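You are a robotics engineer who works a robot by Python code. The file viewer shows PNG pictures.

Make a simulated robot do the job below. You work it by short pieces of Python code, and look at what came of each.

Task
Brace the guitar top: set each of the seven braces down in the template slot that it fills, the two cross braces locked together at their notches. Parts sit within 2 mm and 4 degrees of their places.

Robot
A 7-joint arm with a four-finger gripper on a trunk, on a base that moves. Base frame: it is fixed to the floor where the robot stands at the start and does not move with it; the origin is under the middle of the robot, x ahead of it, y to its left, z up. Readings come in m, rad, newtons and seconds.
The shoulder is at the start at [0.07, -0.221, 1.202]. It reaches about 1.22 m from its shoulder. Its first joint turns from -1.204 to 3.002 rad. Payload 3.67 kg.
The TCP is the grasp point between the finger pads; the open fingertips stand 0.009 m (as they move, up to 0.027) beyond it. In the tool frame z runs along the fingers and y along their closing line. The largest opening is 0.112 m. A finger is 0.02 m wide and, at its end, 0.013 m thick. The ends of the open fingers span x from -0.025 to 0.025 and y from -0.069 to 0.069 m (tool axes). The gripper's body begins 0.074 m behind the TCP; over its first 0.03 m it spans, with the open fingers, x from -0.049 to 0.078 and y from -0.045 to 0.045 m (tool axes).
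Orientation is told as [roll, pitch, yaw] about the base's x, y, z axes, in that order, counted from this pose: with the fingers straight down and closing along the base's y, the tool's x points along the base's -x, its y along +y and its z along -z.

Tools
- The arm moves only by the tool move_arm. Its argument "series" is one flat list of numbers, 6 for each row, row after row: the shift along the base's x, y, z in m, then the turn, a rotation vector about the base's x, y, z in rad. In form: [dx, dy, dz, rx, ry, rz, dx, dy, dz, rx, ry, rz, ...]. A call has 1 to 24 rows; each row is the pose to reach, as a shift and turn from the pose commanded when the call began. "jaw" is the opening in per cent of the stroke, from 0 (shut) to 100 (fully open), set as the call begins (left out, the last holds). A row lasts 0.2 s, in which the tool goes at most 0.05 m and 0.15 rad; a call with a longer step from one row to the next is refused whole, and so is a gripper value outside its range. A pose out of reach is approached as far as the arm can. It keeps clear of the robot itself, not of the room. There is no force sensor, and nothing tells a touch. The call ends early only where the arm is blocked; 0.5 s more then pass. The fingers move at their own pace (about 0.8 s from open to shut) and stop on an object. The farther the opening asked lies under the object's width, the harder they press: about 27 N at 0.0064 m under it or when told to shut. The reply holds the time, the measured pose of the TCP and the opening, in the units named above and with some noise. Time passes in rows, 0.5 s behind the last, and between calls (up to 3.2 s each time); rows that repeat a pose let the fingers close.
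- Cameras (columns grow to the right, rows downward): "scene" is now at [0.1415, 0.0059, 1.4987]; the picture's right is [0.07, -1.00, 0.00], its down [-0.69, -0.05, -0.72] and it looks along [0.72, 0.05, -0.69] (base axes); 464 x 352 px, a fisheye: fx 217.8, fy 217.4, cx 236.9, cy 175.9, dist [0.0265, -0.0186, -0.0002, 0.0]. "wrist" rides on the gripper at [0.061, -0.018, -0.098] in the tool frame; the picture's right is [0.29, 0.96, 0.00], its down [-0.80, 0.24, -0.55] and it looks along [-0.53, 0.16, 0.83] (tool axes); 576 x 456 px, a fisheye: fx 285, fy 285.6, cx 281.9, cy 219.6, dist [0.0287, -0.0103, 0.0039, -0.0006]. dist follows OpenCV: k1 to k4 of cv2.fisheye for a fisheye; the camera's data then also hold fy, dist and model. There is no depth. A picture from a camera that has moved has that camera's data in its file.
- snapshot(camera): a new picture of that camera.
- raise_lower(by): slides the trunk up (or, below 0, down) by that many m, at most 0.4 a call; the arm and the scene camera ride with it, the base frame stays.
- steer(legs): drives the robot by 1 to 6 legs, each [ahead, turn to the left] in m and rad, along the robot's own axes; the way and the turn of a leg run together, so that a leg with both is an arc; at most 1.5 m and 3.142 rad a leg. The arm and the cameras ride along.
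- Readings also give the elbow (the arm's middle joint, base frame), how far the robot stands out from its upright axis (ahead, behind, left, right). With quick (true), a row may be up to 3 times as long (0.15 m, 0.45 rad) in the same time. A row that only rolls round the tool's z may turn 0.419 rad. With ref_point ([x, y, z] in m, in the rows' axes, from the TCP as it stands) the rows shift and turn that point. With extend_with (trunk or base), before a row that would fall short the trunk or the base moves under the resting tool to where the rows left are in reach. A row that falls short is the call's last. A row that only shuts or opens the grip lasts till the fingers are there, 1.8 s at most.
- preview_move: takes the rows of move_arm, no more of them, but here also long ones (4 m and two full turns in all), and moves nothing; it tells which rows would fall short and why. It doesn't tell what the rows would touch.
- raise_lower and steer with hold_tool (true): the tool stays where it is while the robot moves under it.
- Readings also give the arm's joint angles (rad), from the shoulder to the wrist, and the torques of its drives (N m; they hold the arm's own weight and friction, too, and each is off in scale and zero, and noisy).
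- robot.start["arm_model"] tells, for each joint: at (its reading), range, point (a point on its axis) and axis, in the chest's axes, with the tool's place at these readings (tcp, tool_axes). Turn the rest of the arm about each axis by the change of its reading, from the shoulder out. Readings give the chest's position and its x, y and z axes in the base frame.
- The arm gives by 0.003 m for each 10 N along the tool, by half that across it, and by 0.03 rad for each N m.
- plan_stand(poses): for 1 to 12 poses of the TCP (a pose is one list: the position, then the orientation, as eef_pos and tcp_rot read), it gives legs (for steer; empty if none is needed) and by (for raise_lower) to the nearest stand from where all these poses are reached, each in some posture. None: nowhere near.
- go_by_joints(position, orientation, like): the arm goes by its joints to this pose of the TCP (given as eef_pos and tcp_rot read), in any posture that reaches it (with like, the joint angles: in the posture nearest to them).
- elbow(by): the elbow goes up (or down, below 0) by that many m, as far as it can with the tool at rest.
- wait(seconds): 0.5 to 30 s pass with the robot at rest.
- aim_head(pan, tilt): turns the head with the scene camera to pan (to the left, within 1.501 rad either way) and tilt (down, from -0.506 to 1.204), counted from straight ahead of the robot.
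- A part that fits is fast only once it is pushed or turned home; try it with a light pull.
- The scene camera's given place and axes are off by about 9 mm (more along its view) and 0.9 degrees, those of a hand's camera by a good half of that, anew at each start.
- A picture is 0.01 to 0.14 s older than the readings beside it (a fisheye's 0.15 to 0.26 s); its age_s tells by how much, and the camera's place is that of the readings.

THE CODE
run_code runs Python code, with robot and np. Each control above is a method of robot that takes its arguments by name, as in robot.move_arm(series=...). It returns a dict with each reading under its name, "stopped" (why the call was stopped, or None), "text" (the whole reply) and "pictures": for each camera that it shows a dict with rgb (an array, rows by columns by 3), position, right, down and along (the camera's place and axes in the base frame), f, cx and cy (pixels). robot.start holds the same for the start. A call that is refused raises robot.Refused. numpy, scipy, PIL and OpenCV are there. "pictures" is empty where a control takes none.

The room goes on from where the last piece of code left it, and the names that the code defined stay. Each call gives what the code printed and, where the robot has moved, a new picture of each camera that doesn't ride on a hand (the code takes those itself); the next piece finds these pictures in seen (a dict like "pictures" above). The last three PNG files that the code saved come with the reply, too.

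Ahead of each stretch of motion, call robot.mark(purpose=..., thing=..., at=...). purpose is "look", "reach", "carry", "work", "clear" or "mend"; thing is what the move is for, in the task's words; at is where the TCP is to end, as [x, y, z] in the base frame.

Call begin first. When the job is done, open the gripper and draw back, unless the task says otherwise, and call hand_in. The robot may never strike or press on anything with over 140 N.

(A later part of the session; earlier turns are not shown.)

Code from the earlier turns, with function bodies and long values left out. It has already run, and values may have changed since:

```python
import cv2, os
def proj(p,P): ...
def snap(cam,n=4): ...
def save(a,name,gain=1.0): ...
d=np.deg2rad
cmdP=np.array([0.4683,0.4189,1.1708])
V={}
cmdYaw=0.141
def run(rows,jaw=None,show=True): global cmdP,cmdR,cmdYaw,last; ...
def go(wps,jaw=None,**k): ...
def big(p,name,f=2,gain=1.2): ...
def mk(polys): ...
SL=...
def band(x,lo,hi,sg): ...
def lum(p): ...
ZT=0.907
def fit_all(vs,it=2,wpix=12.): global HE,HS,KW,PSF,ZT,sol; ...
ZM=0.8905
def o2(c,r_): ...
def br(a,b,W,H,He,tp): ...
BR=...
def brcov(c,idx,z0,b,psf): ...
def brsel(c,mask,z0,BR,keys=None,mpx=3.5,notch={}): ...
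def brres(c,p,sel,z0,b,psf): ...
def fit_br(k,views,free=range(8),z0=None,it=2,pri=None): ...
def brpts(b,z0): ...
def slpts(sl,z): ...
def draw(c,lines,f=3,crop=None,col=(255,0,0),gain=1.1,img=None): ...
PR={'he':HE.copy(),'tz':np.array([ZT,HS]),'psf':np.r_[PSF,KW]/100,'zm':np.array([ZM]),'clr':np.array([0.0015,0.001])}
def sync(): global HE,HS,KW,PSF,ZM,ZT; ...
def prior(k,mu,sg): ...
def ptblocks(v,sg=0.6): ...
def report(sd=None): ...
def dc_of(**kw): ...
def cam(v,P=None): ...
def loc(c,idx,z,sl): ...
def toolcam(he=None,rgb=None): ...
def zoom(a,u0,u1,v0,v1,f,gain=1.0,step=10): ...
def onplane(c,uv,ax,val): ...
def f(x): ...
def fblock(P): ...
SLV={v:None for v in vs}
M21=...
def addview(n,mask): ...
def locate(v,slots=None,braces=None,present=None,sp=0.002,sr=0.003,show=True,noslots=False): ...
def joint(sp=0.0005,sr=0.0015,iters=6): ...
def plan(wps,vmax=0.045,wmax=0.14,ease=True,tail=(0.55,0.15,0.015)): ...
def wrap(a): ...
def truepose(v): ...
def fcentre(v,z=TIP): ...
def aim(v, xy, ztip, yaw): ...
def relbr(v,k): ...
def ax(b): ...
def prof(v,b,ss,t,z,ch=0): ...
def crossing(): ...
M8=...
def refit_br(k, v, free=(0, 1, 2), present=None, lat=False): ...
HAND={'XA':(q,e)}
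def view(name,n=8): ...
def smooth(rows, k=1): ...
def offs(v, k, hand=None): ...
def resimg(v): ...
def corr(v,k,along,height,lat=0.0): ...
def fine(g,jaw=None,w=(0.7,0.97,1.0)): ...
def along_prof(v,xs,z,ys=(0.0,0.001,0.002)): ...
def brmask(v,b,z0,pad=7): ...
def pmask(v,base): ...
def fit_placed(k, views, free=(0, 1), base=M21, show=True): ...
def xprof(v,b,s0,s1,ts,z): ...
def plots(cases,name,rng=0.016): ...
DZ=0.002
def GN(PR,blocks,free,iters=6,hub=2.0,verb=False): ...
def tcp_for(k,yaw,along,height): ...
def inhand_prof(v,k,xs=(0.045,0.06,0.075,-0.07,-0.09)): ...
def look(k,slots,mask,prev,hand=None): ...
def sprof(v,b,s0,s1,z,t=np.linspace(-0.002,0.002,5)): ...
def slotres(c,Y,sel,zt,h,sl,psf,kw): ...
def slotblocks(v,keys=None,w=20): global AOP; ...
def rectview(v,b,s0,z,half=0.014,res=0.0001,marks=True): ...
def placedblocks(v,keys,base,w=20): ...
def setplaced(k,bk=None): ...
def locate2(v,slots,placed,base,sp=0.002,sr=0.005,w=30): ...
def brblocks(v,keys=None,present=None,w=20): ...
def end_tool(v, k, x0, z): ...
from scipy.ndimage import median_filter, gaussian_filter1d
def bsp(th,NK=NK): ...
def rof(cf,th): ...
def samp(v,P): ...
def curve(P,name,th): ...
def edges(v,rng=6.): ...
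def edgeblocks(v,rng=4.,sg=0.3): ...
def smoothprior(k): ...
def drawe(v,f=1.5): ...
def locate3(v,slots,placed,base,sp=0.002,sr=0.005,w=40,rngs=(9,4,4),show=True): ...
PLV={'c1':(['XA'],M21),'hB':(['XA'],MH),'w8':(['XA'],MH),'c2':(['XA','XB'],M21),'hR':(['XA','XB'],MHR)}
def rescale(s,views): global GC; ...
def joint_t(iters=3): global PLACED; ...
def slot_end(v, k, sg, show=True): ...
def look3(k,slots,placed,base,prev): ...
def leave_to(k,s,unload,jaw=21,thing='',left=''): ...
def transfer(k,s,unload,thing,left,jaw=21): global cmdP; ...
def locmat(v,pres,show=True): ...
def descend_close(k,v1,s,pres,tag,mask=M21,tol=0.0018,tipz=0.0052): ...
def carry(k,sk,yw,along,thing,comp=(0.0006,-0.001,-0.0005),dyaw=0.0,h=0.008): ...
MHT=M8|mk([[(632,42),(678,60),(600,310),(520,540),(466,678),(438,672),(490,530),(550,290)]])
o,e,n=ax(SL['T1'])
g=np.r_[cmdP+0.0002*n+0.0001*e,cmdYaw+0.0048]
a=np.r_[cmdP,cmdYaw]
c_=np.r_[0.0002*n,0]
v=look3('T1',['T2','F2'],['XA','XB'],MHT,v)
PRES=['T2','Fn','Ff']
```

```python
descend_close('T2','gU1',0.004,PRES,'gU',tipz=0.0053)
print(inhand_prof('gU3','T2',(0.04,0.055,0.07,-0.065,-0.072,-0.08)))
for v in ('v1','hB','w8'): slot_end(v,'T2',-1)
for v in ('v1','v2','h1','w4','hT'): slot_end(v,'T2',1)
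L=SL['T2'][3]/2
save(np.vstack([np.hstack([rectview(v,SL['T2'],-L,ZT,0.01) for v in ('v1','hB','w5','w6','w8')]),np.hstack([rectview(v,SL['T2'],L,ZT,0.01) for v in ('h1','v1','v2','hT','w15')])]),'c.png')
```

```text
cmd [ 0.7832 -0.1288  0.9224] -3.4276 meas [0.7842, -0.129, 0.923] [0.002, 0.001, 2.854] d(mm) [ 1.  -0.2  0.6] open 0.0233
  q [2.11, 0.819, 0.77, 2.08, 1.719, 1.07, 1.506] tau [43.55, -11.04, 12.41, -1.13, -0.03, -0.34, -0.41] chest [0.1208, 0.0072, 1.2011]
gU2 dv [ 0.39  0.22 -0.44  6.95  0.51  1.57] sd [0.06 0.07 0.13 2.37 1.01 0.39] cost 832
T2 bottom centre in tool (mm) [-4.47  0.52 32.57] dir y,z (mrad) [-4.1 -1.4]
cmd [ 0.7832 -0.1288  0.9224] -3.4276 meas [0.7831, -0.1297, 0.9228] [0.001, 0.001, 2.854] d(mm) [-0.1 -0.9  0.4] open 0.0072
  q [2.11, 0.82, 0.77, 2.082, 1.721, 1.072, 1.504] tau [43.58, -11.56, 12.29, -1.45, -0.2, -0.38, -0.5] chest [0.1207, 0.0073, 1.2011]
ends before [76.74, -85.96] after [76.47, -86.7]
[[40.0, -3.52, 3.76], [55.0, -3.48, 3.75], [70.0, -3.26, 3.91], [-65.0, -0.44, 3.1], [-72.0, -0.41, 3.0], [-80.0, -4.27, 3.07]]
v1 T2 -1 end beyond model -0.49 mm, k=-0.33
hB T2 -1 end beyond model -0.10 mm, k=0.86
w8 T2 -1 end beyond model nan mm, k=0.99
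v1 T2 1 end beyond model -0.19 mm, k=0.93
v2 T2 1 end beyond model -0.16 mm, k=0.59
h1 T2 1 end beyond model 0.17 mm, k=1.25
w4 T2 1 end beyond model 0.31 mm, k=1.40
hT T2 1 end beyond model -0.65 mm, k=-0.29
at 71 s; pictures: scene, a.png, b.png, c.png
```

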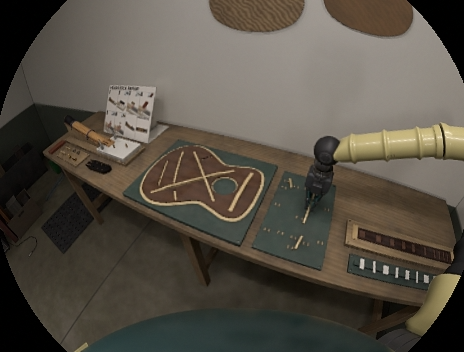

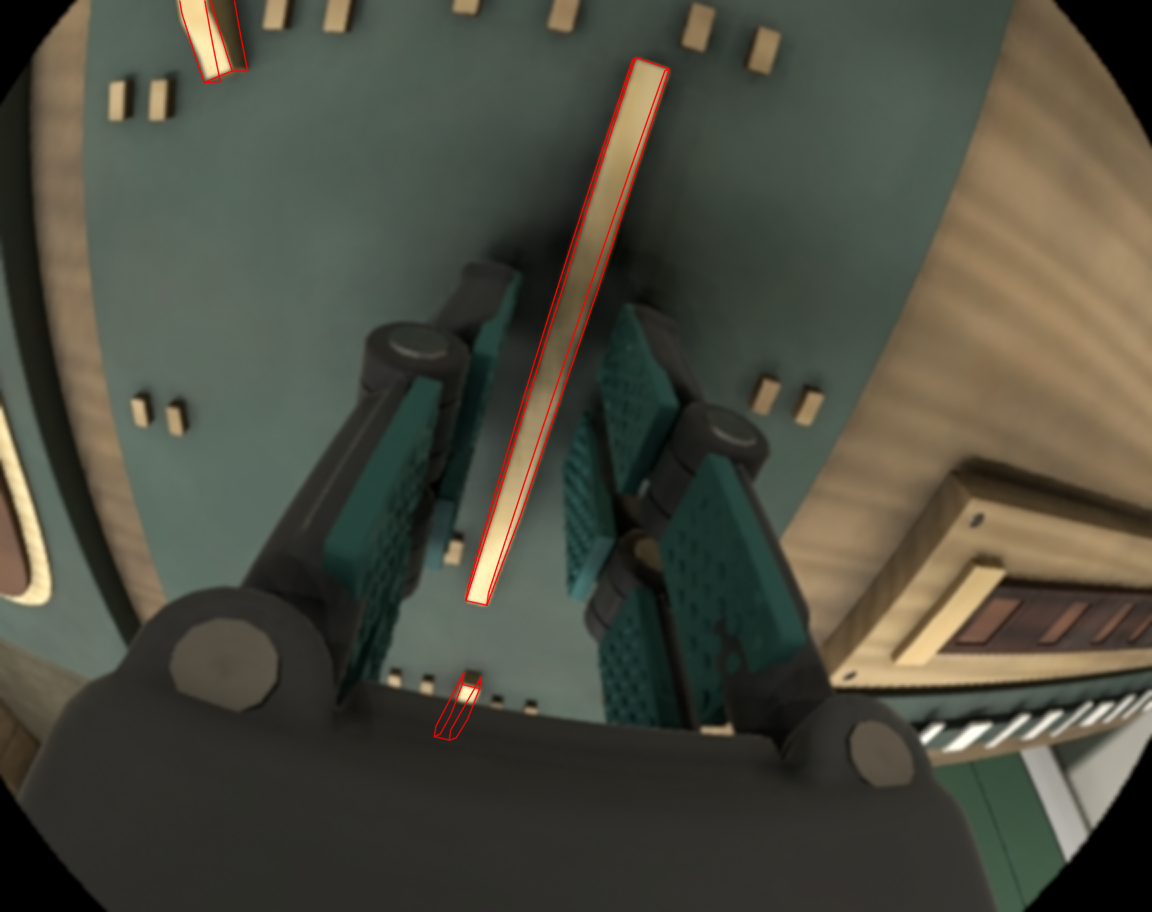

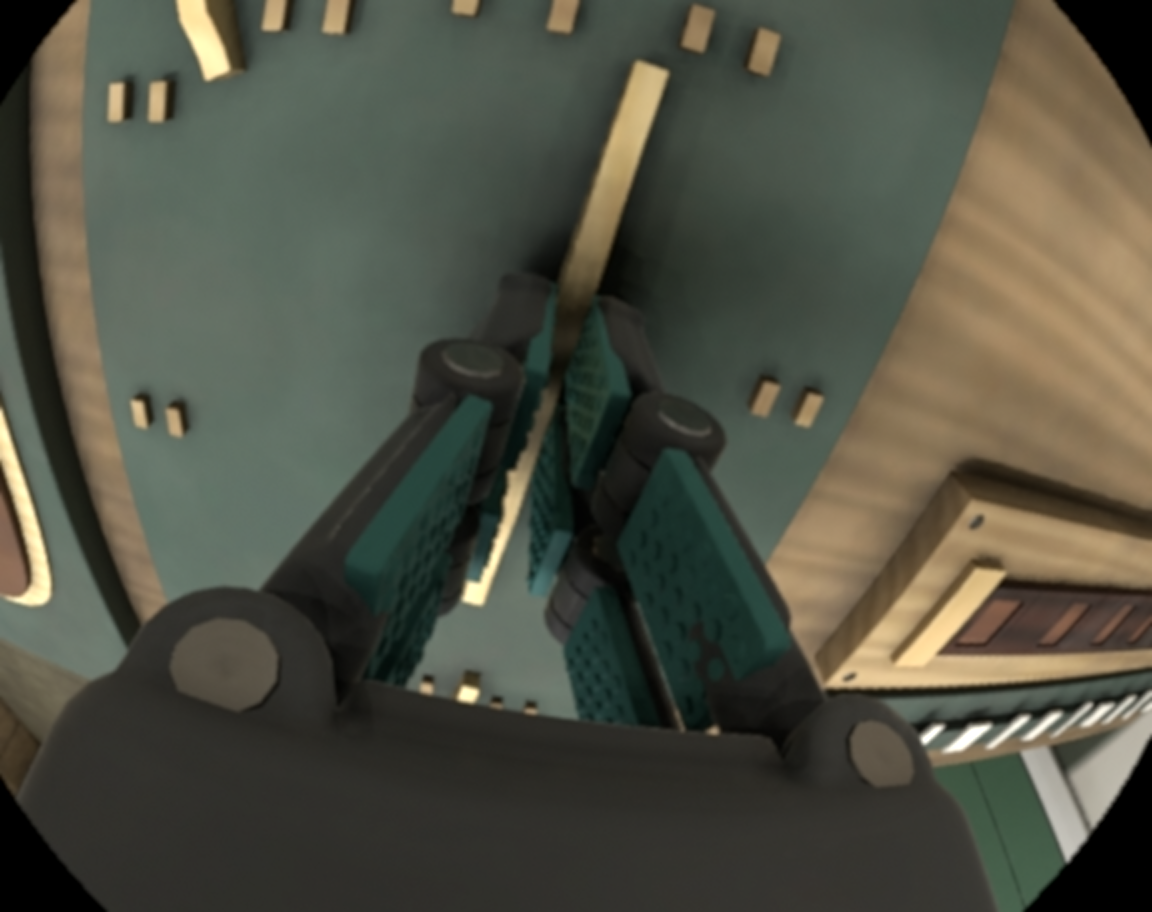

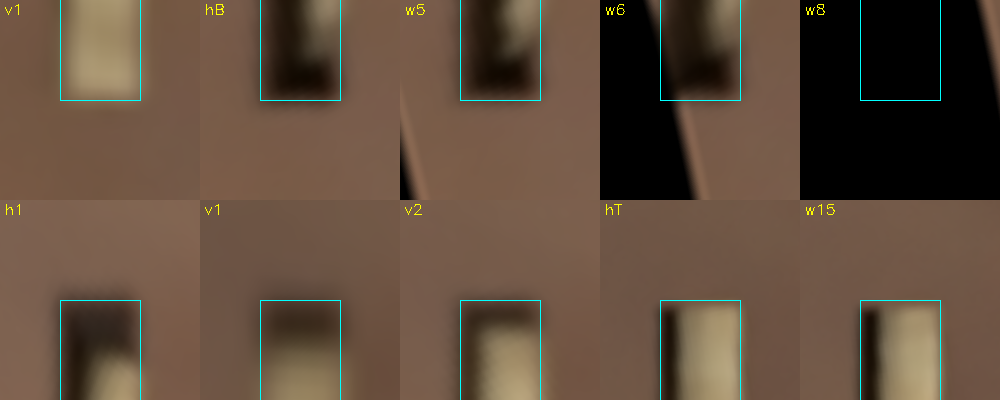

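```python
HAND['T2']=(np.array([-0.0048,-0.00014,0.0346]),np.array([1,0.0045,-0.0015]))
carry('T2','T2',SL['T2'][2]-np.pi,-0.0001,'short tone bar',comp=(0.0003,-0.0005,-0.0015),dyaw=0.001)
view('hU'); addview('hU',MHT); PR['hU'][:3]=[-0.0005,0.001,0.001]
locate3('hU',['F2'],['XA','XB','T1'],MHT); offs('hU','T2'); print(inhand_prof('hU','T2',(0.04,0.055,0.07,-0.065,-0.072,-0.08)))
im=draw(cam('hU'),[l for k in SL for l in slpts(SL[k],ZT)],2,col=(0,255,0),img=drawe('hU',2)); save(im,'a.png')
```

```text
every row is in reach
cmd [0.8517 0.4739 0.9413] -2.9463 meas [0.852, 0.4752, 0.9407] [0.004, -0.006, -2.945] d(mm) [ 0.3  1.3 -0.6] open 0.0072
  q [1.752, -0.279, 1.138, 0.932, 2.016, 1.307, 1.058] tau [57.84, 5.24, 10.6, -6.52, 0.09, -0.38, -0.44] chest [0.1204, 0.0081, 1.2013]
hU dv [ 0.07 -1.4   1.82  2.16  4.2   1.35] sd [0.16 0.03 0.06 0.42 0.81 0.61] cost 621 edges [(81, 0.13), (71, 0.09)]
T2 along 0.08 lat -0.79 above floor 7.74 mm; yaw -0.8 pitch -8.2 roll -1.1 mrad
[[40.0, -3.64, 3.57], [55.0, -3.63, 3.5], [70.0, -3.63, 3.62], [-65.0, -0.4, 3.31], [-72.0, -0.43, 3.28], [-80.0, -4.04, 3.41]]
at 75 s; pictures: scene, a.png
```

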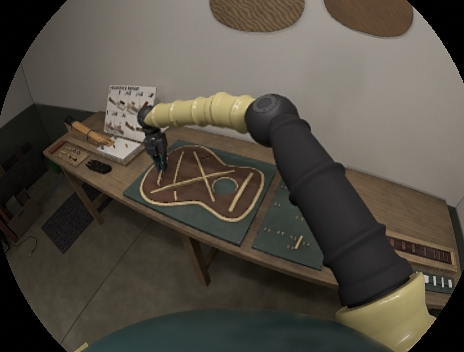

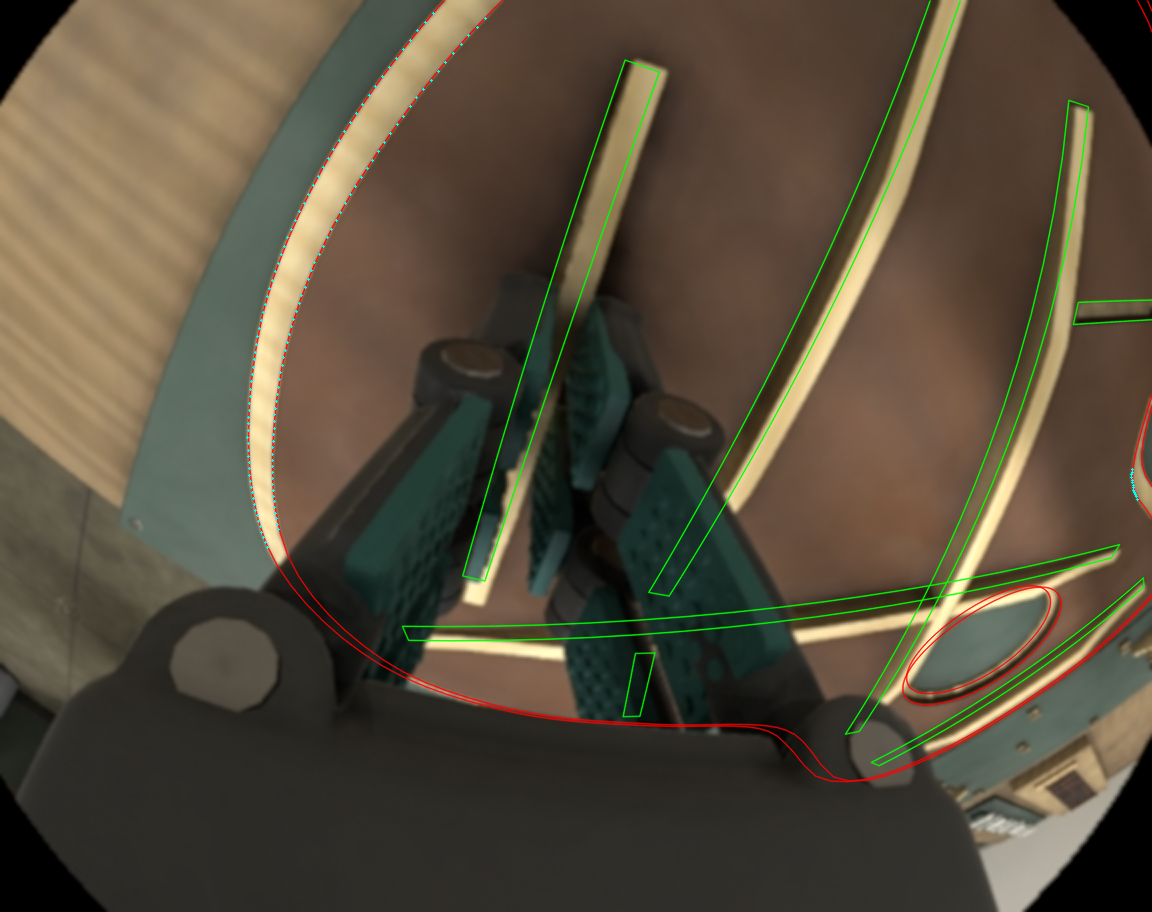

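```python
HAND['T2']=(np.array([-0.0048,-0.00015,0.0346]),np.array([1,0.002,-0.0015]))
SLV['hU']=[]; PLV['hU']=(['XA','XB','T1'],MHT)
joint_t(3); print(np.round(PR['hU']*1000,1)); f=offs('hU','T2'); print(end_tool('hU','T2',0.0765,0.0269))
```

```text
cost 13045.976779031562 ZT [0.90525 0.00502]
 slot XA [0.8144 0.323 ] -57.71 [346.2    9.29]
 slot XB [0.867  0.3006] 32.4 [316.13   9.07]
 slot T1 [0.8917 0.4176] 11.83 [206.56   8.01]
 slot T2 [0.8469 0.4737] 11.1 [162.9    7.93]
 slot F1 [0.7336 0.3676] 27.43 [53.78  8.01]
 slot F2 [0.9712 0.3142] -52.91 [53.98  7.89]
 slot TR [0.8048 0.1266] -12.72 [211.02  14.26]
 placed XA along -1.30 lat -0.40 yaw -0.4 [346.84   8.4   11.54   1.73  78.31]
 placed XB along -1.42 lat 0.07 yaw -0.7 [315.11   8.53  11.08   0.8   74.28]
 placed TR along -0.63 lat 0.08 yaw 0.8 [210.74  13.3   12.     2.39  62.59]
 placed T1 along -0.46 lat 0.79 yaw 1.6 [205.96   7.25  10.77   3.05  61.63]
[-0.8 -1.2  1.8  1.4  0.7  3.7]
T2 along -0.72 lat -0.49 above floor 7.67 mm; yaw 4.6 pitch -4.9 roll -2.6 mrad
0.07649755719203817
at 75 s; pictures: none, as the robot has not moved
```

```python
def rectstrip(v,b,s0,s1,z,hw=0.012,res=0.00007,gain=2.0):
    o,e,n=ax(b); ss=np.arange(s1,s0,-res); ts=np.arange(hw,-hw,-res)
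    P=o+ss[:,None,None]*e+ts[None,:,None]*n+np.array([0,0,z]); im=np.ascontiguousarray(np.clip(samp(v,P)[0]*gain,0,255).astype(np.uint8))
    f=lambda s,t:(int(round((hw-t)/res)),int(round((s1-s)/res)))
    for t in (b[4]/2,-b[4]/2):
        for s in np.arange(s0,min(s1,b[3]/2),0.006): cv2.line(im,f(s,t),f(s+0.001,t),(0,255,255),1)
    for t in (0.006,-0.008): cv2.line(im,f(b[3]/2,t),f(b[3]/2,t+0.002),(0,255,255),1)
    cv2.putText(im,v,(4,14),0,0.5,(255,255,0),1); return im
V['hU']['rgb']=snap('wrist',24)['rgb']; V['hU']['Y']=lum(V['hU'])
L=SL['T2'][3]/2; L1=SL['T1'][3]/2
save(np.hstack([rectstrip('hU',SL['T2'],L-0.055,L+0.008,ZT),rectstrip('hT',SL['T2'],L-0.055,L+0.008,ZT),rectstrip('hT',SL['T1'],L1-0.055,L1+0.008,ZT),rectstrip('w15',SL['T1'],L1-0.055,L1+0.008,ZT)]),'a.png')
```

```text
at 75 s; pictures: a.png
```

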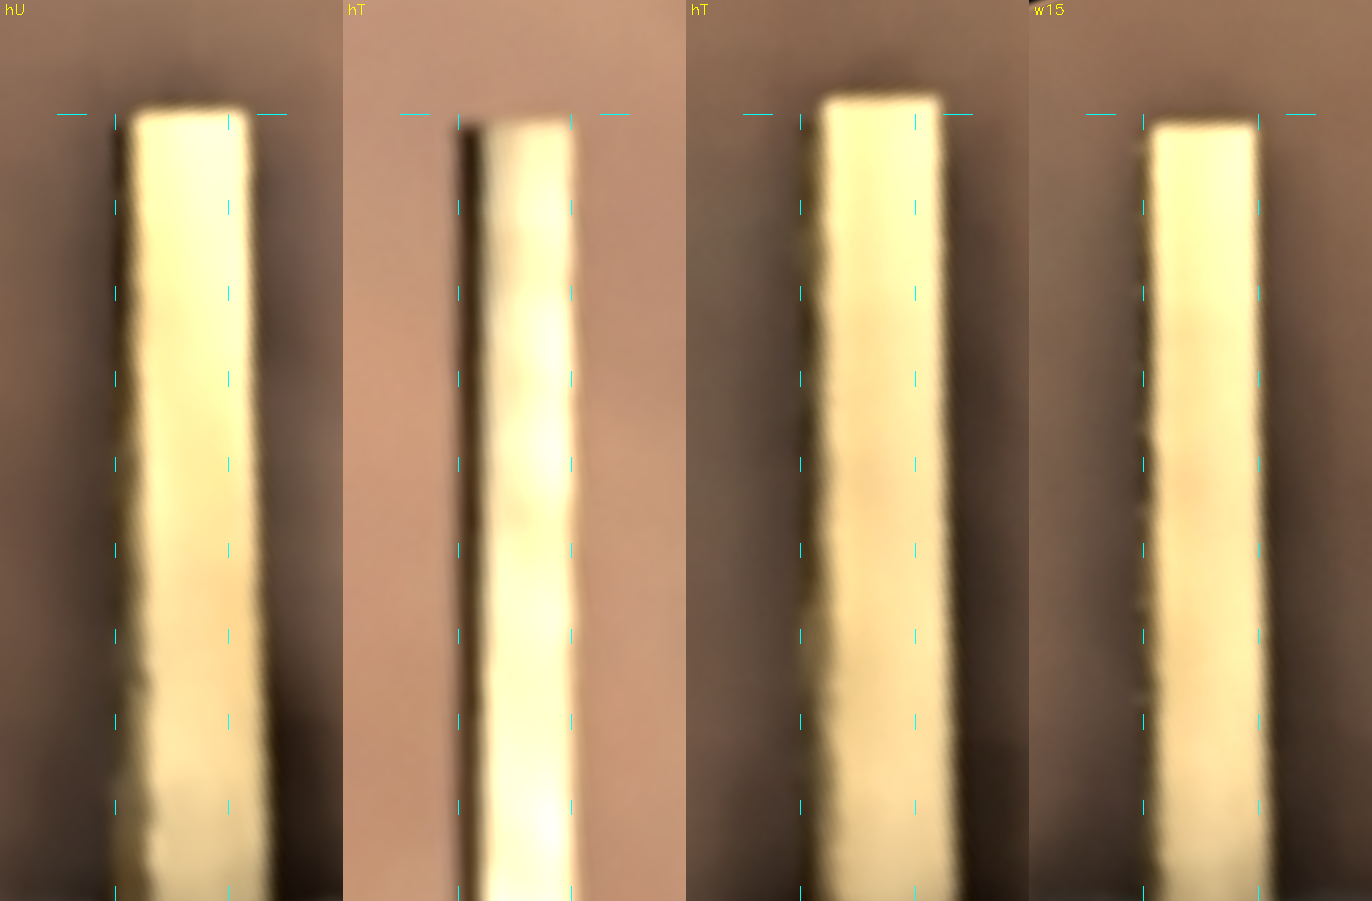

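```python
def boardedge(v,z=0.896):
    a=d(-12.7); e=np.array([np.cos(a),np.sin(a),0]); n=np.array([-e[1],e[0],0]); o=np.array([0.90,0.56,z])
    ss=np.arange(-0.17,0.18,0.002); ts=np.arange(-0.015,0.015,0.0001)
    im,bad,uv=samp(v,o+ss[:,None,None]*e+ts[None,:,None]*n); y=gaussian_filter1d(im[...,0],3,axis=1); g=np.gradient(y,axis=1)
    w=np.clip(g-0.5*g.max(1)[:,None],0,None)*(np.abs(np.arange(len(ts))[None]-g.argmax(1)[:,None])<20); t=(w@ts)/w.sum(1)
    ok=~bad.any(1)&(im[:,-1,0]>im[:,-1,1]*1.1)&(im[:,0,0]<im[:,0,1])
    co=np.polyfit(ss[ok],t[ok],1); r=t-np.polyval(co,ss); ok&=np.abs(r)<0.0005; co=np.polyfit(ss[ok],t[ok],1)
    print(v,'range',ss[ok][[0,-1]].round(3),'angle %.1f mrad, offset at -0.05: %.2f mm, rms %.2f'%(co[0]*1e3,np.polyval(co,-0.05)*1e3,np.std((t-np.polyval(co,ss))[ok])*1e3))
for v in ('w12','w15'): locate3(v,['T2','F2'],['XA','XB'],MHT,rngs=(4,),show=False) if False else None
for v in ('v1','hT','hU'): boardedge(v)
```

```text
v1 range [-0.17   0.178] angle -1.0 mrad, offset at -0.05: -1.61 mm, rms 0.19
hT range [-0.17   0.056] angle 1.6 mrad, offset at -0.05: -1.52 mm, rms 0.12
hU range [-0.17   0.002] angle 2.2 mrad, offset at -0.05: -1.54 mm, rms 0.09
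at 75 s; pictures: none, as the robot has not moved
```

```python
o,e,n=ax(SL['T2'])
g=np.r_[cmdP+0.0004*n+0.0000*e-np.array([0,0,0.0016]),cmdYaw-0.0022]
fine(g,w=(1.0,1.0)); v=look3('T2',[],['XA','XB','T1'],MHT,'hU'); boardedge(v)
```

```text
cmd [0.8516 0.4743 0.9397] -2.9485 meas [0.8512, 0.4747, 0.941] [0.004, -0.003, -2.945] d(mm) [-0.4  0.4  1.3] open 0.0072
  q [1.751, -0.281, 1.136, 0.932, 2.014, 1.306, 1.059] tau [57.79, 5.66, 11.0, -5.68, 0.16, -0.28, -0.63] chest [0.1204, 0.0081, 1.2013]
w16 dv [-0.85  0.21 -0.58  0.91  2.74  3.15] sd [0.2  0.03 0.06 0.44 1.04 0.65] cost 486 edges [(68, 0.07), (69, 0.06)]
T2 along -1.37 lat 0.58 above floor 5.61 mm; yaw 4.0 pitch -4.0 roll -2.6 mrad
   ends lat [0.25 0.9 ] ends height [5.94 5.29]
w16 range [-0.17   0.002] angle 2.8 mrad, offset at -0.05: -1.54 mm, rms 0.10
at 76 s; pictures: scene
```

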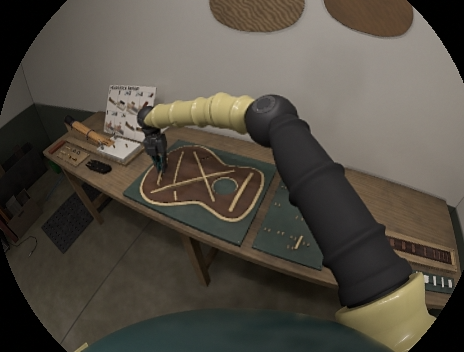

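```python
a=np.r_[cmdP,cmdYaw]; c_=np.r_[-0.0005*n+0.0006*e,-0.0025]
run([a+0.3*c_+[0,0,-0.0012,0],a+0.7*c_+[0,0,-0.002,0],a+c_+[0,0,-0.0027,0],a+c_+[0,0,-0.003,0]])
v=look3('T2',[],['XA','XB','T1'],MHT,v)
```

```text
cmd [0.8523 0.4739 0.9367] -2.951 meas [0.8515, 0.4745, 0.9359] [0.004, -0.005, -2.945] d(mm) [-0.8  0.6 -0.8] open 0.0072
  q [1.747, -0.281, 1.134, 0.93, 2.012, 1.304, 1.058] tau [58.74, 6.29, 10.08, -5.96, -0.15, -0.4, -0.54] chest [0.1203, 0.0081, 1.2013]
w17 dv [-0.46 -0.04  2.93  1.61  1.94  2.53] sd [0.21 0.03 0.06 0.45 1.07 0.66] cost 468 edges [(68, 0.08), (70, 0.06)]
T2 along -0.82 lat 0.02 above floor 4.03 mm; yaw 3.4 pitch -5.1 roll -2.1 mrad
   ends lat [-0.26  0.29] ends height [4.44 3.62]
at 77 s; pictures: scene
```

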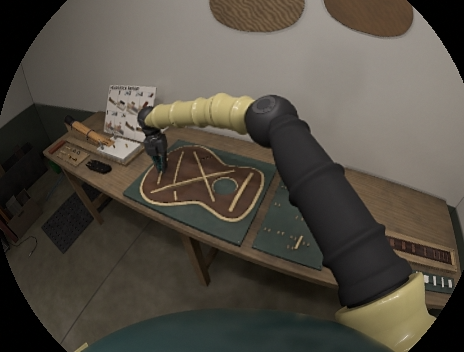

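```python
a=np.r_[cmdP,cmdYaw]
run([a+[0,0,-0.002,0],a+[0,0,-0.0037,0],a+[0,0,-0.004,0]])
v=look3('T2',[],['XA','XB','T1'],MHT,v); print(inhand_prof(v,'T2',(0.04,0.055,0.07,-0.08))); big(V[v],'a.png')
```

```text
cmd [0.8523 0.4739 0.9327] -2.951 meas [0.8527, 0.4747, 0.9347] [0.001, 0.002, -2.949] d(mm) [0.4 0.8 2. ] open 0.0072
  q [1.745, -0.279, 1.131, 0.937, 2.007, 1.293, 1.066] tau [55.82, 6.21, 8.4, -5.52, -0.45, -0.42, -0.37] chest [0.1201, 0.0081, 1.2013]
w18 dv [-2.02 -0.11 -0.19 -0.84  1.83  0.32] sd [0.2  0.03 0.06 0.44 1.06 0.65] cost 456 edges [(66, 0.08), (69, 0.07)]
T2 along -0.92 lat 0.27 above floor -0.33 mm; yaw -2.9 pitch 1.5 roll -1.5 mrad
   ends lat [0.5  0.04] ends height [-0.45 -0.2 ]
[[40.0, -3.56, 3.54], [55.0, -3.59, 3.48], [70.0, -3.43, 3.58], [-80.0, -3.88, 3.33]]
at 78 s; pictures: scene, a.png
```

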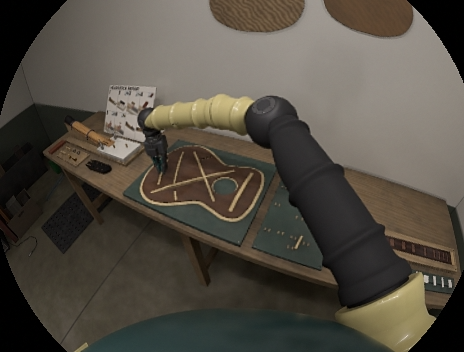

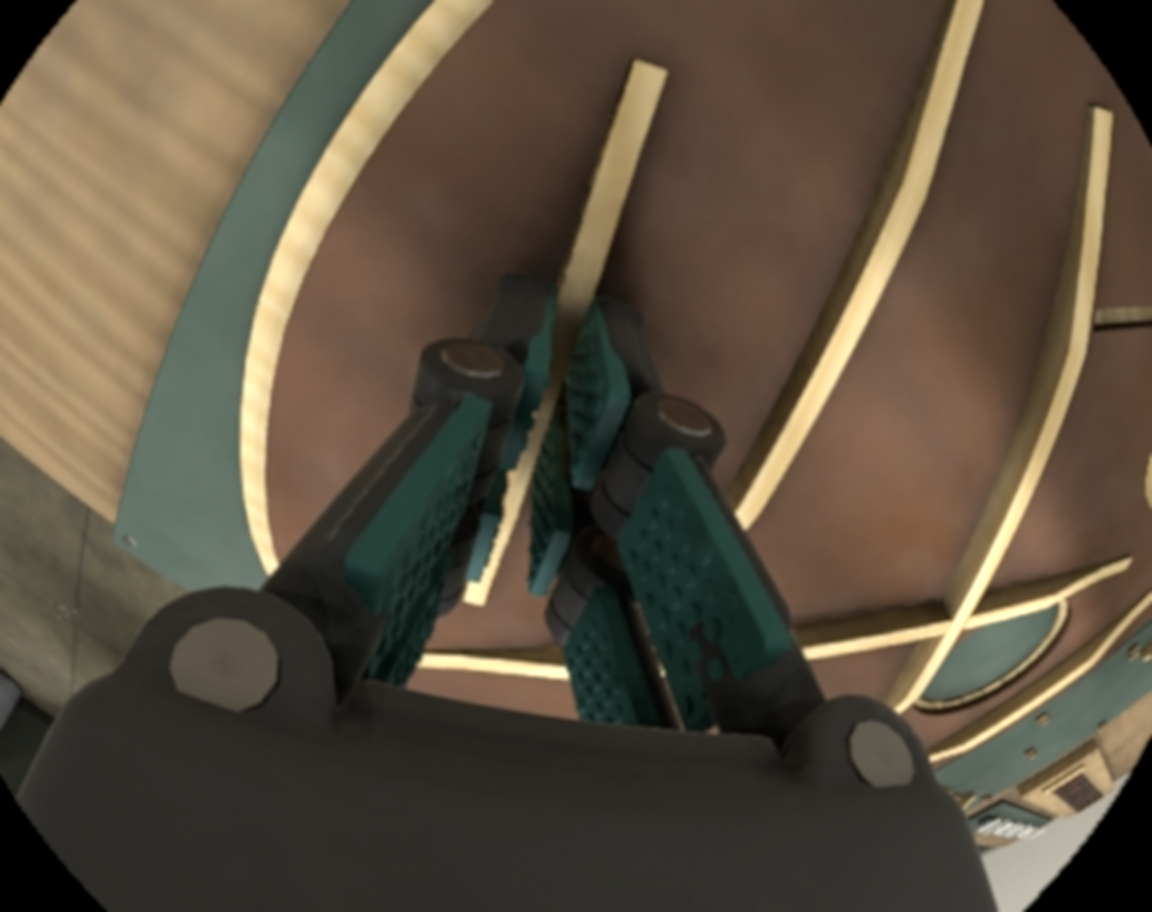

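```python
setplaced('T2'); PR['pT2'][:2]-=0.0008*e[:2]
save(np.hstack([rectstrip(v,SL[k],-0.034,0.034,ZT,hw=0.009,res=0.0001,gain=1.3) for k,vs_ in (('F1',('v1','v2','hB','w8')),('F2',('v1','v2','hB','w8','hT'))) for v in vs_]),'b.png')
PRES=['Fn','Ff']
transfer('Ff',0.0,0.0015,'small finger brace','short tone bar')
view('gF1'); addview('gF1',M21); PR['gF1'][:]=[0.0005,0.001,-0.001,0.004,0.001,0.001]
save(draw(cam('gF1'),[l for k in PRES for l in brpts(BR[k],ZM)],2),'a.png')
```

```text
cmd [ 0.889  -0.0529  0.942 ] -3.0047 meas [0.8902, -0.0541, 0.9424] [-0.002, -0.002, -2.998] d(mm) [ 1.2 -1.2  0.4] open 0.0239
  q [1.983, 0.651, 0.929, 1.784, 1.834, 1.145, 0.969] tau [52.41, -6.73, 13.78, -2.9, -0.03, -0.26, -0.43] chest [0.1199, 0.0074, 1.2023]
at 82 s; pictures: scene, b.png, a.png
```

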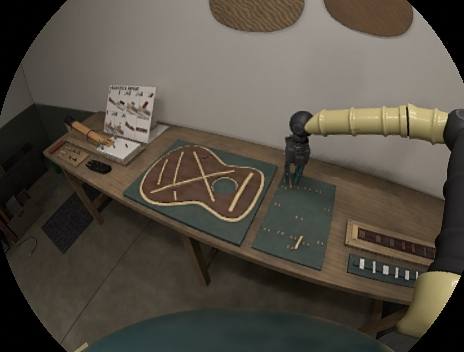

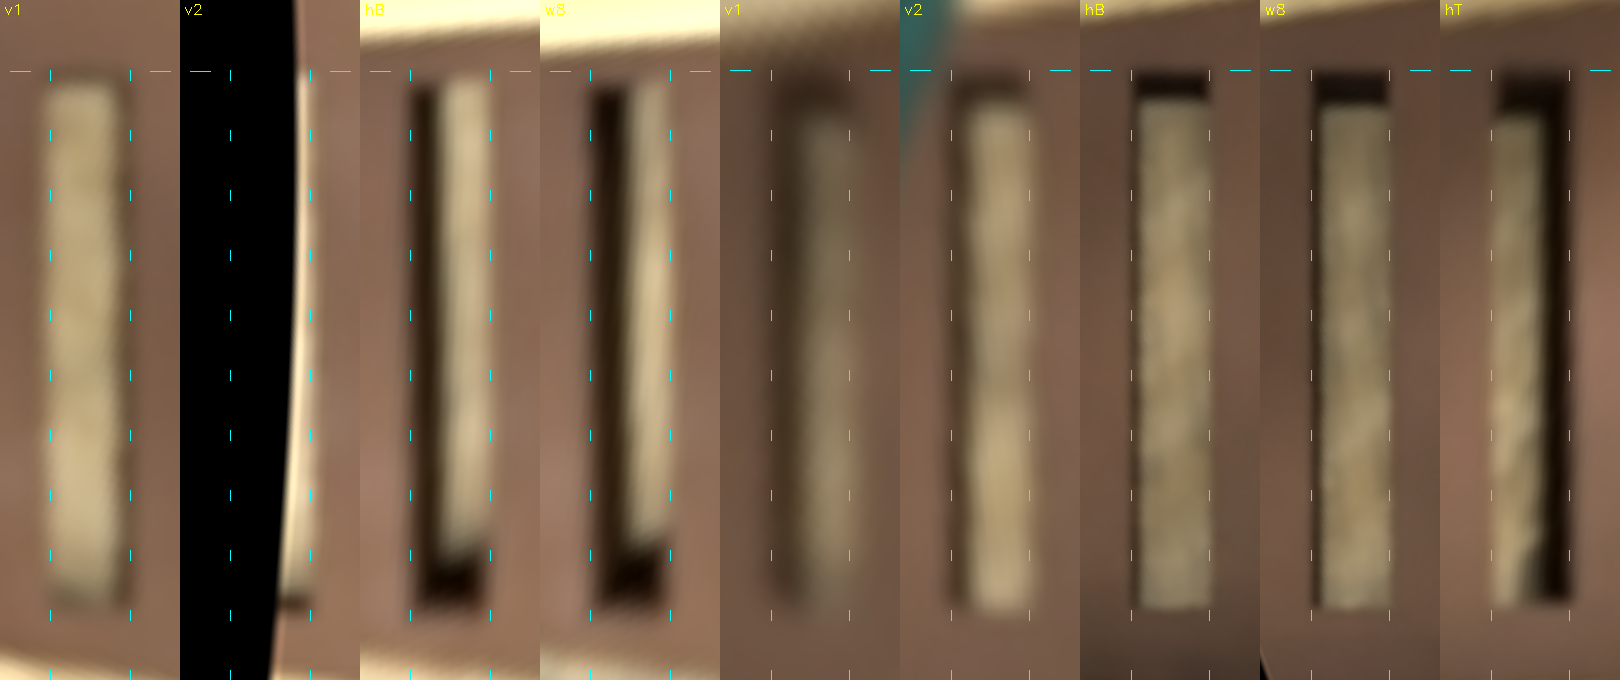

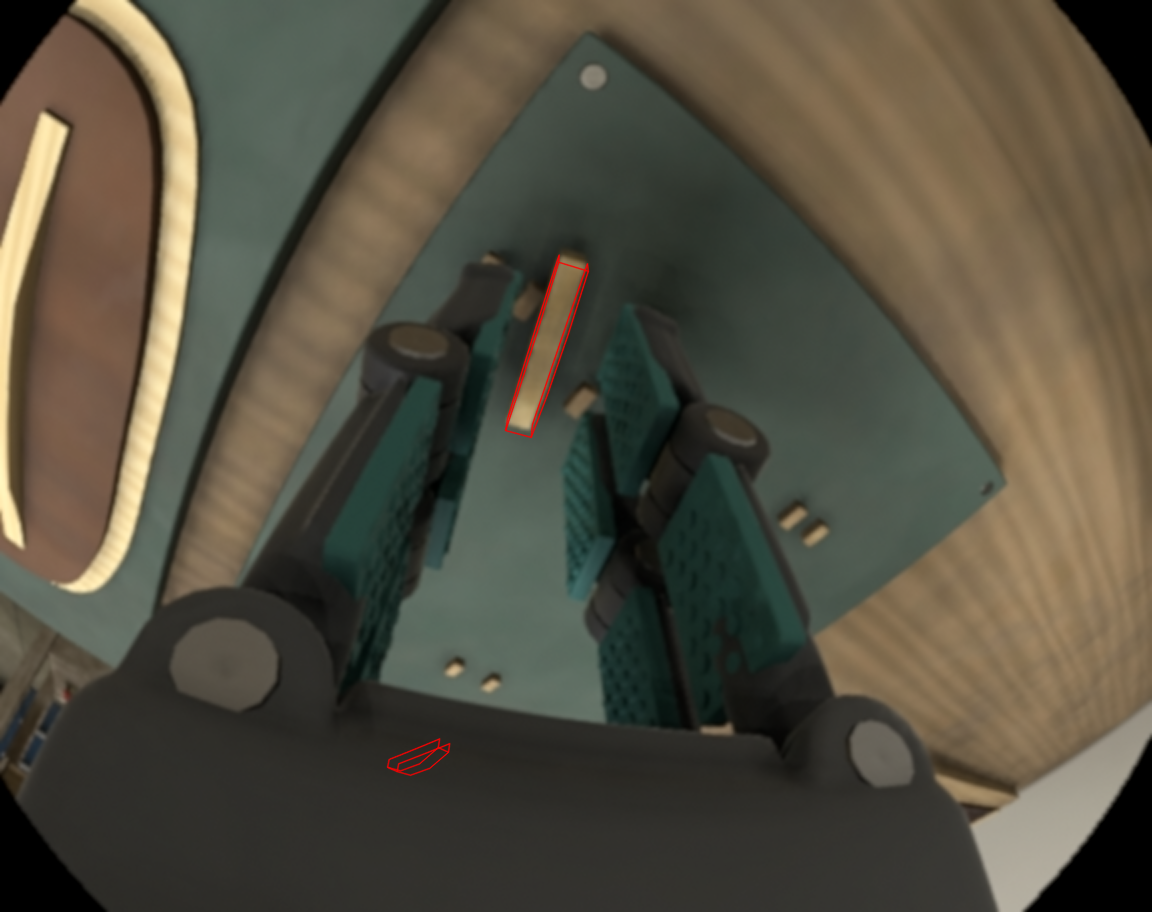

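```python
b=BR['Ff'].copy(); b[4:]=BR['Fn'][4:]; PR['bFf']=b; sync()
def locsmall(v,k):
    for rep in range(3):
        b0=PR['b'+k].copy()
        bl=[prior(v,[0.0005,0.001,-0.001,0.004,0.001,0.001],[0.003,0.003,0.00001,0.00001,0.00001,0.01]),prior('b'+k,b0,[1e-6,1e-6,1e-6,.002,.001,1e-6,1e-6,1e-6])]+brblocks(v,[k],[k],w=20)
        c,sd=GN(PR,bl,[v,'b'+k],iters=10); sync()
    print(v,'dv',np.round(PR[v]*1000,2),'cost',round(c),np.round(BR[k][3:]*1000,2))
locsmall('gF1','Ff'); relbr('gF1','Ff')
for v in ('h1','w4','v1','hB','w8'): slot_end(v,'F1',1)
for v in ('v1','v2','hB','w8'): slot_end(v,'F1',-1)
for v in ('v2','hB','w8','hT'): slot_end(v,'F2',1); slot_end(v,'F2',-1)
save(np.hstack([rectstrip(v,SL['F1'],-0.034,0.034,ZT,hw=0.009,res=0.0001,gain=1.3) for v in ('h1','w4','c2','hR')]+[rectstrip(v,BR[k],-0.034,0.034,ZM+0.0056,hw=0.009,res=0.0001,gain=1.1) for v,k in (('gF1','Ff'),('gB1','Fn'),('gB2','Fn'))]),'a.png')
```

```text
gF1 dv [-0.99  0.25 -1.    4.    1.    0.96] cost 185 [53.76  7.25 11.86  5.61 16.54]
Ff bottom centre in tool (mm) [ 1.000e-02 -6.500e-01  5.141e+01] dir y,z (mrad) [ 7.7 -2.5]
h1 F1 1 end beyond model -0.50 mm, k=-0.04
w4 F1 1 end beyond model -0.56 mm, k=-0.04
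v1 F1 1 end beyond model -1.65 mm, k=0.19
hB F1 1 end beyond model 3.80 mm, k=-0.87
w8 F1 1 end beyond model 2.91 mm, k=-1.00
v1 F1 -1 end beyond model 0.30 mm, k=0.01
v2 F1 -1 end beyond model 0.46 mm, k=0.37
hB F1 -1 end beyond model -0.02 mm, k=1.24
w8 F1 -1 end beyond model -0.12 mm, k=1.43
v2 F2 1 end beyond model 0.03 mm, k=0.66
v2 F2 -1 end beyond model -0.22 mm, k=-0.44
hB F2 1 end beyond model -0.23 mm, k=0.60
hB F2 -1 end beyond model -0.26 mm, k=-0.23
w8 F2 1 end beyond model -0.16 mm, k=0.70
w8 F2 -1 end beyond model -0.28 mm, k=-0.28
hT F2 1 end beyond model -0.29 mm, k=0.98
hT F2 -1 end beyond model -0.76 mm, k=-0.58
at 82 s; pictures: a.png
```

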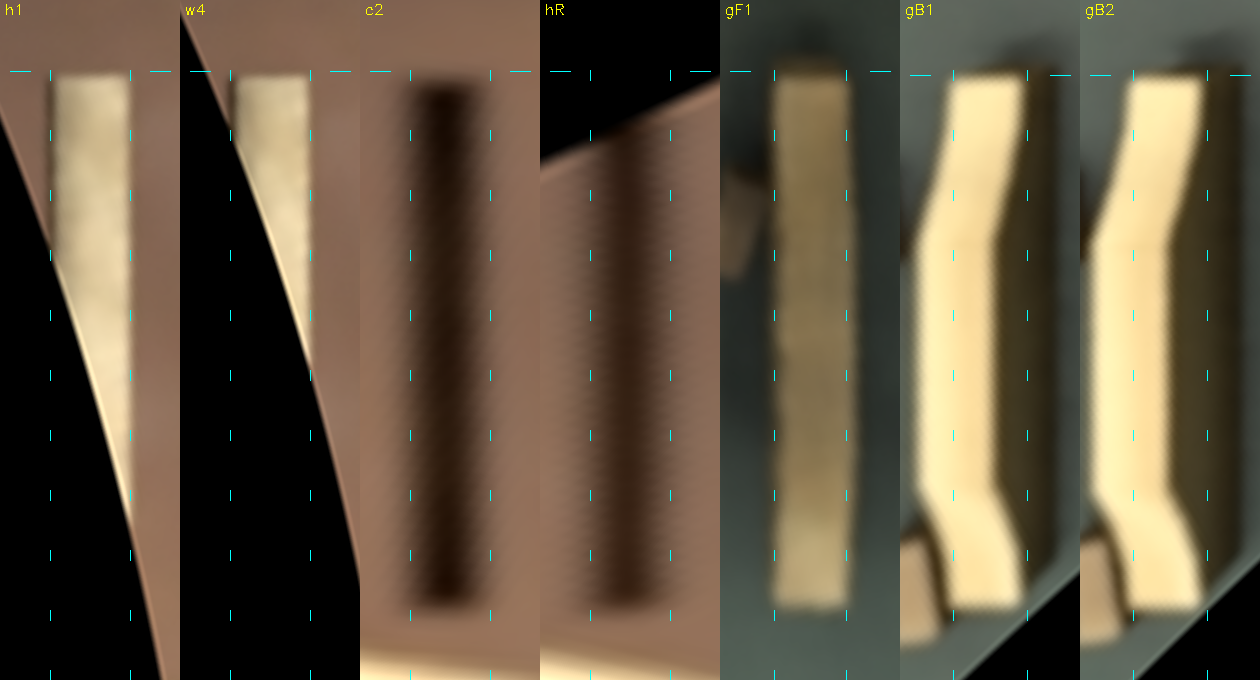

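```python
def small_close(k,v1,tag):
    b=BR[k]; g=aim(v1,b[:2],ZM+0.005,b[2]+np.pi); go([g],vmax=0.014)
    v2=tag+'2'; view(v2); addview(v2,M21); PR[v2]=PR[v1].copy(); locsmall(v2,k); q,e_=relbr(v2,k)
    if abs(q[1])<0.002 and 0.0305<q[2]<0.034:
        ze=q[2]-0.0056; en=[float(end_tool(v2,k,q[0]+sg*0.0265,ze)) for sg in (1,-1)]
        run([np.r_[cmdP,cmdYaw]],jaw=0); v3=tag+'3'; view(v3); addview(v3,M8); big(V[v3],'b.png')
        print('ends before',np.round(np.array(en)*1000,2),'after',end_tool(v3,k,q[0]+0.0265,ze)*1000)
        save(np.hstack([zoom(V[u]['rgb'],230,340,110,280,6,1.7) for u in (v2,v3)]),'a.png')
        return q,e_,en
    print('NOT CLOSED')
q,e_,en=small_close('Ff','gF1','gF')
```

```text
cmd [ 0.8888 -0.0521  0.9226] -3.0124 meas [0.8893, -0.0524, 0.9225] [-0.002, -0.002, -3.007] d(mm) [ 0.5 -0.3 -0.1] open 0.0239
  q [1.948, 0.648, 0.934, 1.777, 1.808, 1.129, 0.986] tau [52.53, -6.43, 12.65, -2.34, 0.03, -0.36, -0.45] chest [0.1195, 0.0073, 1.2032]
gF2 dv [-0.69  0.63 -1.    4.    1.    1.89] cost 217 [53.93  6.89 11.86  5.61 16.54]
Ff bottom centre in tool (mm) [ 0.26  1.38 31.5 ] dir y,z (mrad) [-0.4 -2.4]
cmd [ 0.8888 -0.0521  0.9226] -3.0124 meas [0.8899, -0.0528, 0.923] [0.0, -0.002, -3.017] d(mm) [ 1.1 -0.7  0.4] open 0.0074
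  q [1.95, 0.648, 0.932, 1.777, 1.81, 1.131, 0.995] tau [52.17, -7.55, 13.6, -1.19, 0.26, -0.53, -0.47] chest [0.1194, 0.0073, 1.2033]
ends before [ 26.75 -26.29] after 27.82909614175793
at 84 s; pictures: scene, b.png, a.png
```

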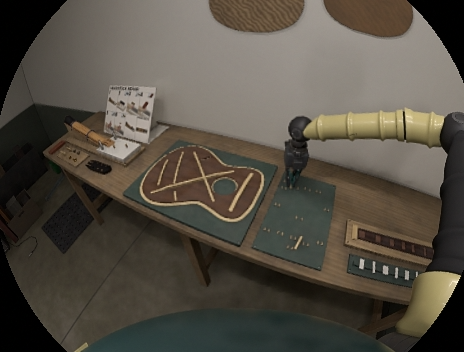

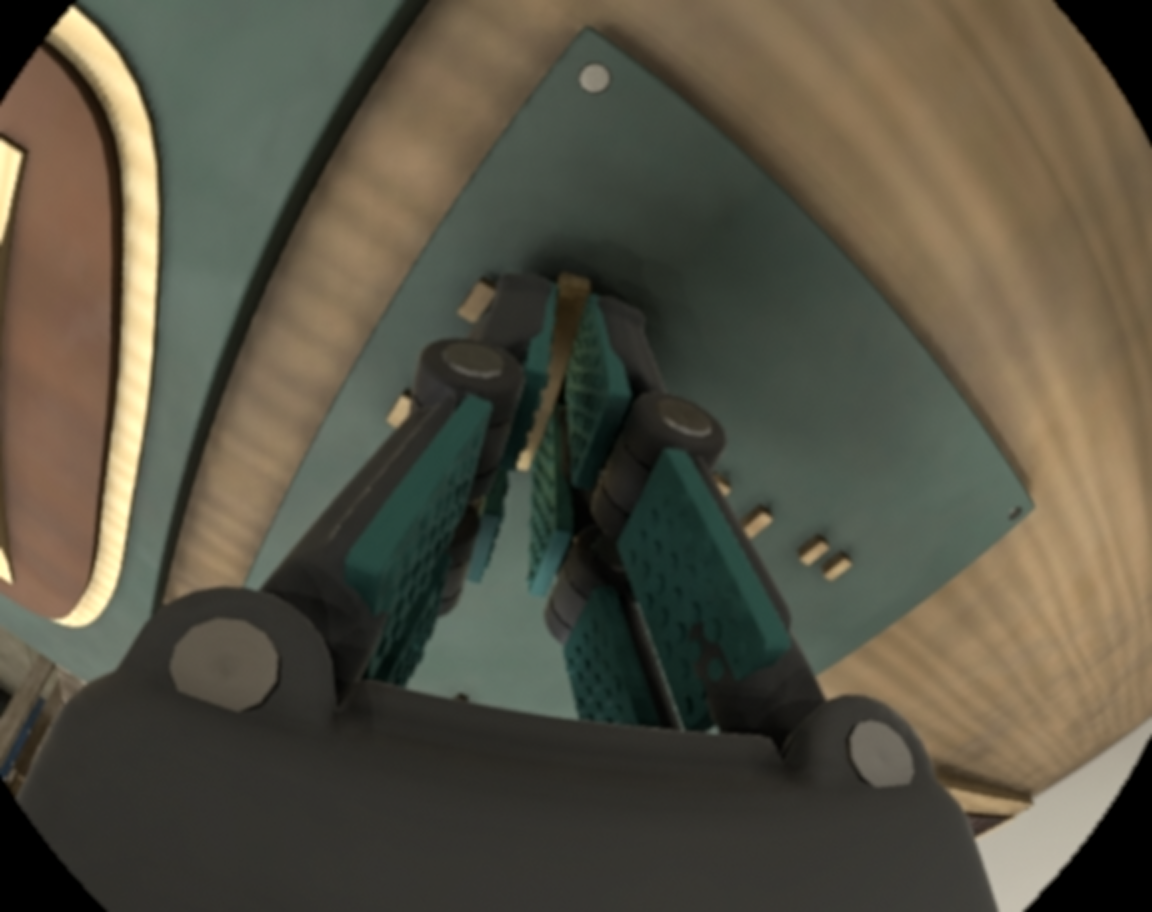

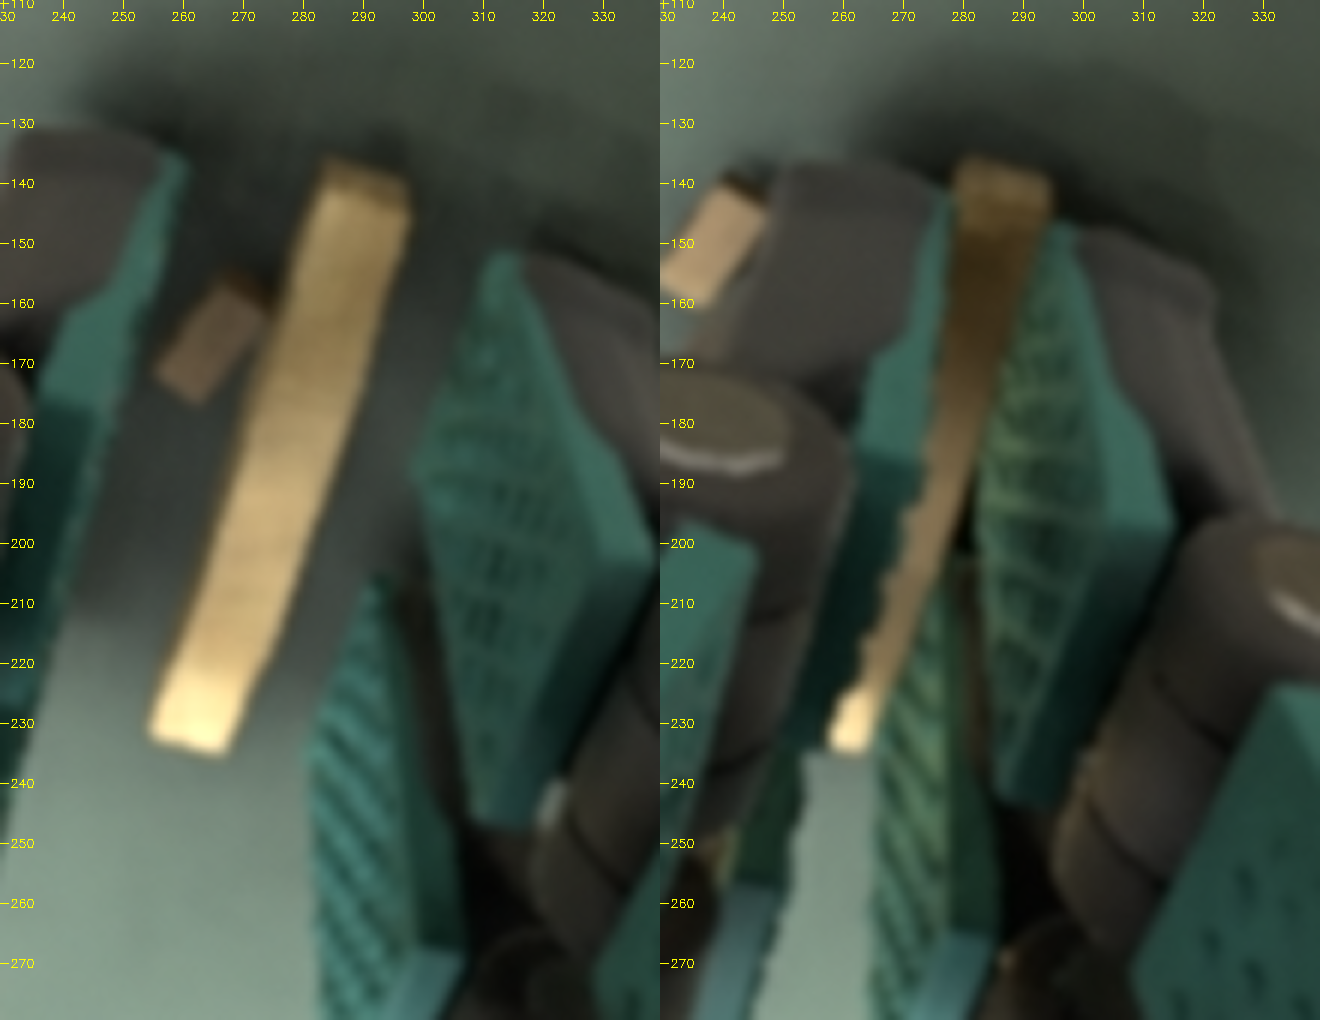

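```python
def xedge(v,x0,z,ys,sgn,half=0.002,ch=0):
    c=toolcam(); xs=np.arange(x0-half,x0+half,0.00005)
    P=np.stack(np.broadcast_arrays(xs[:,None],np.array(ys)[None,:],z),-1); uv=proj(c,P).astype(np.float32)
    im=cv2.remap(V[v]['rgb'],uv[...,0],uv[...,1],cv2.INTER_CUBIC).mean(1); pr=im[:,0]-(im[:,2] if ch else 0)
    g=sgn*np.gradient(gaussian_filter1d(pr,4)); w=np.clip(g-0.5*g.max(),0,None); return round(float((w@xs)/w.sum())*1000,2)
def small_hand(tag,q):
    ze=q[2]-0.0056; zb=q[2]+DZ; y2=q[1]+np.linspace(-0.0015,0.0015,5)
    out=[xedge(tag+'2',q[0]-0.0265,ze,y2,1),xedge(tag+'3',q[0]-0.0265,ze,np.linspace(0.0005,0.002,4),1),xedge(tag+'2',q[0]+0.0265,zb,y2,-1,0.0012,1),xedge(tag+'3',q[0]+0.0262,zb,np.linspace(-.0015,.0015,5),-1,0.0015,1)]
    print('far end before/after, near bottom before/after',out); return out
o_=small_hand('gF',q)
sh=((o_[1]-o_[0])+(o_[3]-o_[2]))/2000; print(sh)
HAND['Ff']=(np.array([np.mean(en)+sh,-0.00012,q[2]+DZ]),np.array([1,0.002,-0.002])); print(HAND['Ff'])
carry('Ff','F1',SL['F1'][2]-np.pi,-0.00035,'small finger brace',comp=(0.0003,-0.0005,-0.001))
MHF=M8|mk([[(552,268),(598,275),(598,310),(535,475),(510,472),(550,290)]])
view('hF'); addview('hF',MHF); PR['hF'][:3]=[-0.0005,0.001,0.001]
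locate3('hF',[],['XA','XB','T1','T2','TR'],MHF); offs('hF','F1')
im=draw(cam('hF'),[l for k in SL for l in slpts(SL[k],ZT)],2,col=(0,255,0),img=drawe('hF',2)); save(im,'a.png')
```

```text
far end before/after, near bottom before/after [-26.36, -26.79, 26.25, 25.88]
-0.00040000000000000034
(array([-0.00017288, -0.00012   ,  0.03350039]), array([ 1.   ,  0.002, -0.002]))
every row is in reach
cmd [0.7338 0.3669 0.9407] -2.6628 meas [0.7332, 0.3676, 0.9415] [0.003, 0.002, -2.662] d(mm) [-0.6  0.7  0.8] open 0.0074
  q [1.874, -0.04, 1.141, 1.546, 1.913, 1.161, 1.112] tau [54.14, 6.93, 12.63, -3.99, 0.05, -0.4, -0.39] chest [0.1205, 0.0085, 1.2041]
hF dv [-0.18  0.74  0.99 -6.32  4.02  0.26] sd [0.03 0.04 0.03 0.24 0.49 0.28] cost 1181 edges [(55, 0.67), (55, 0.52)]
F1 along -0.49 lat 0.78 above floor 8.75 mm; yaw -1.0 pitch -2.5 roll -6.8 mrad
at 87 s; pictures: scene, a.png
```

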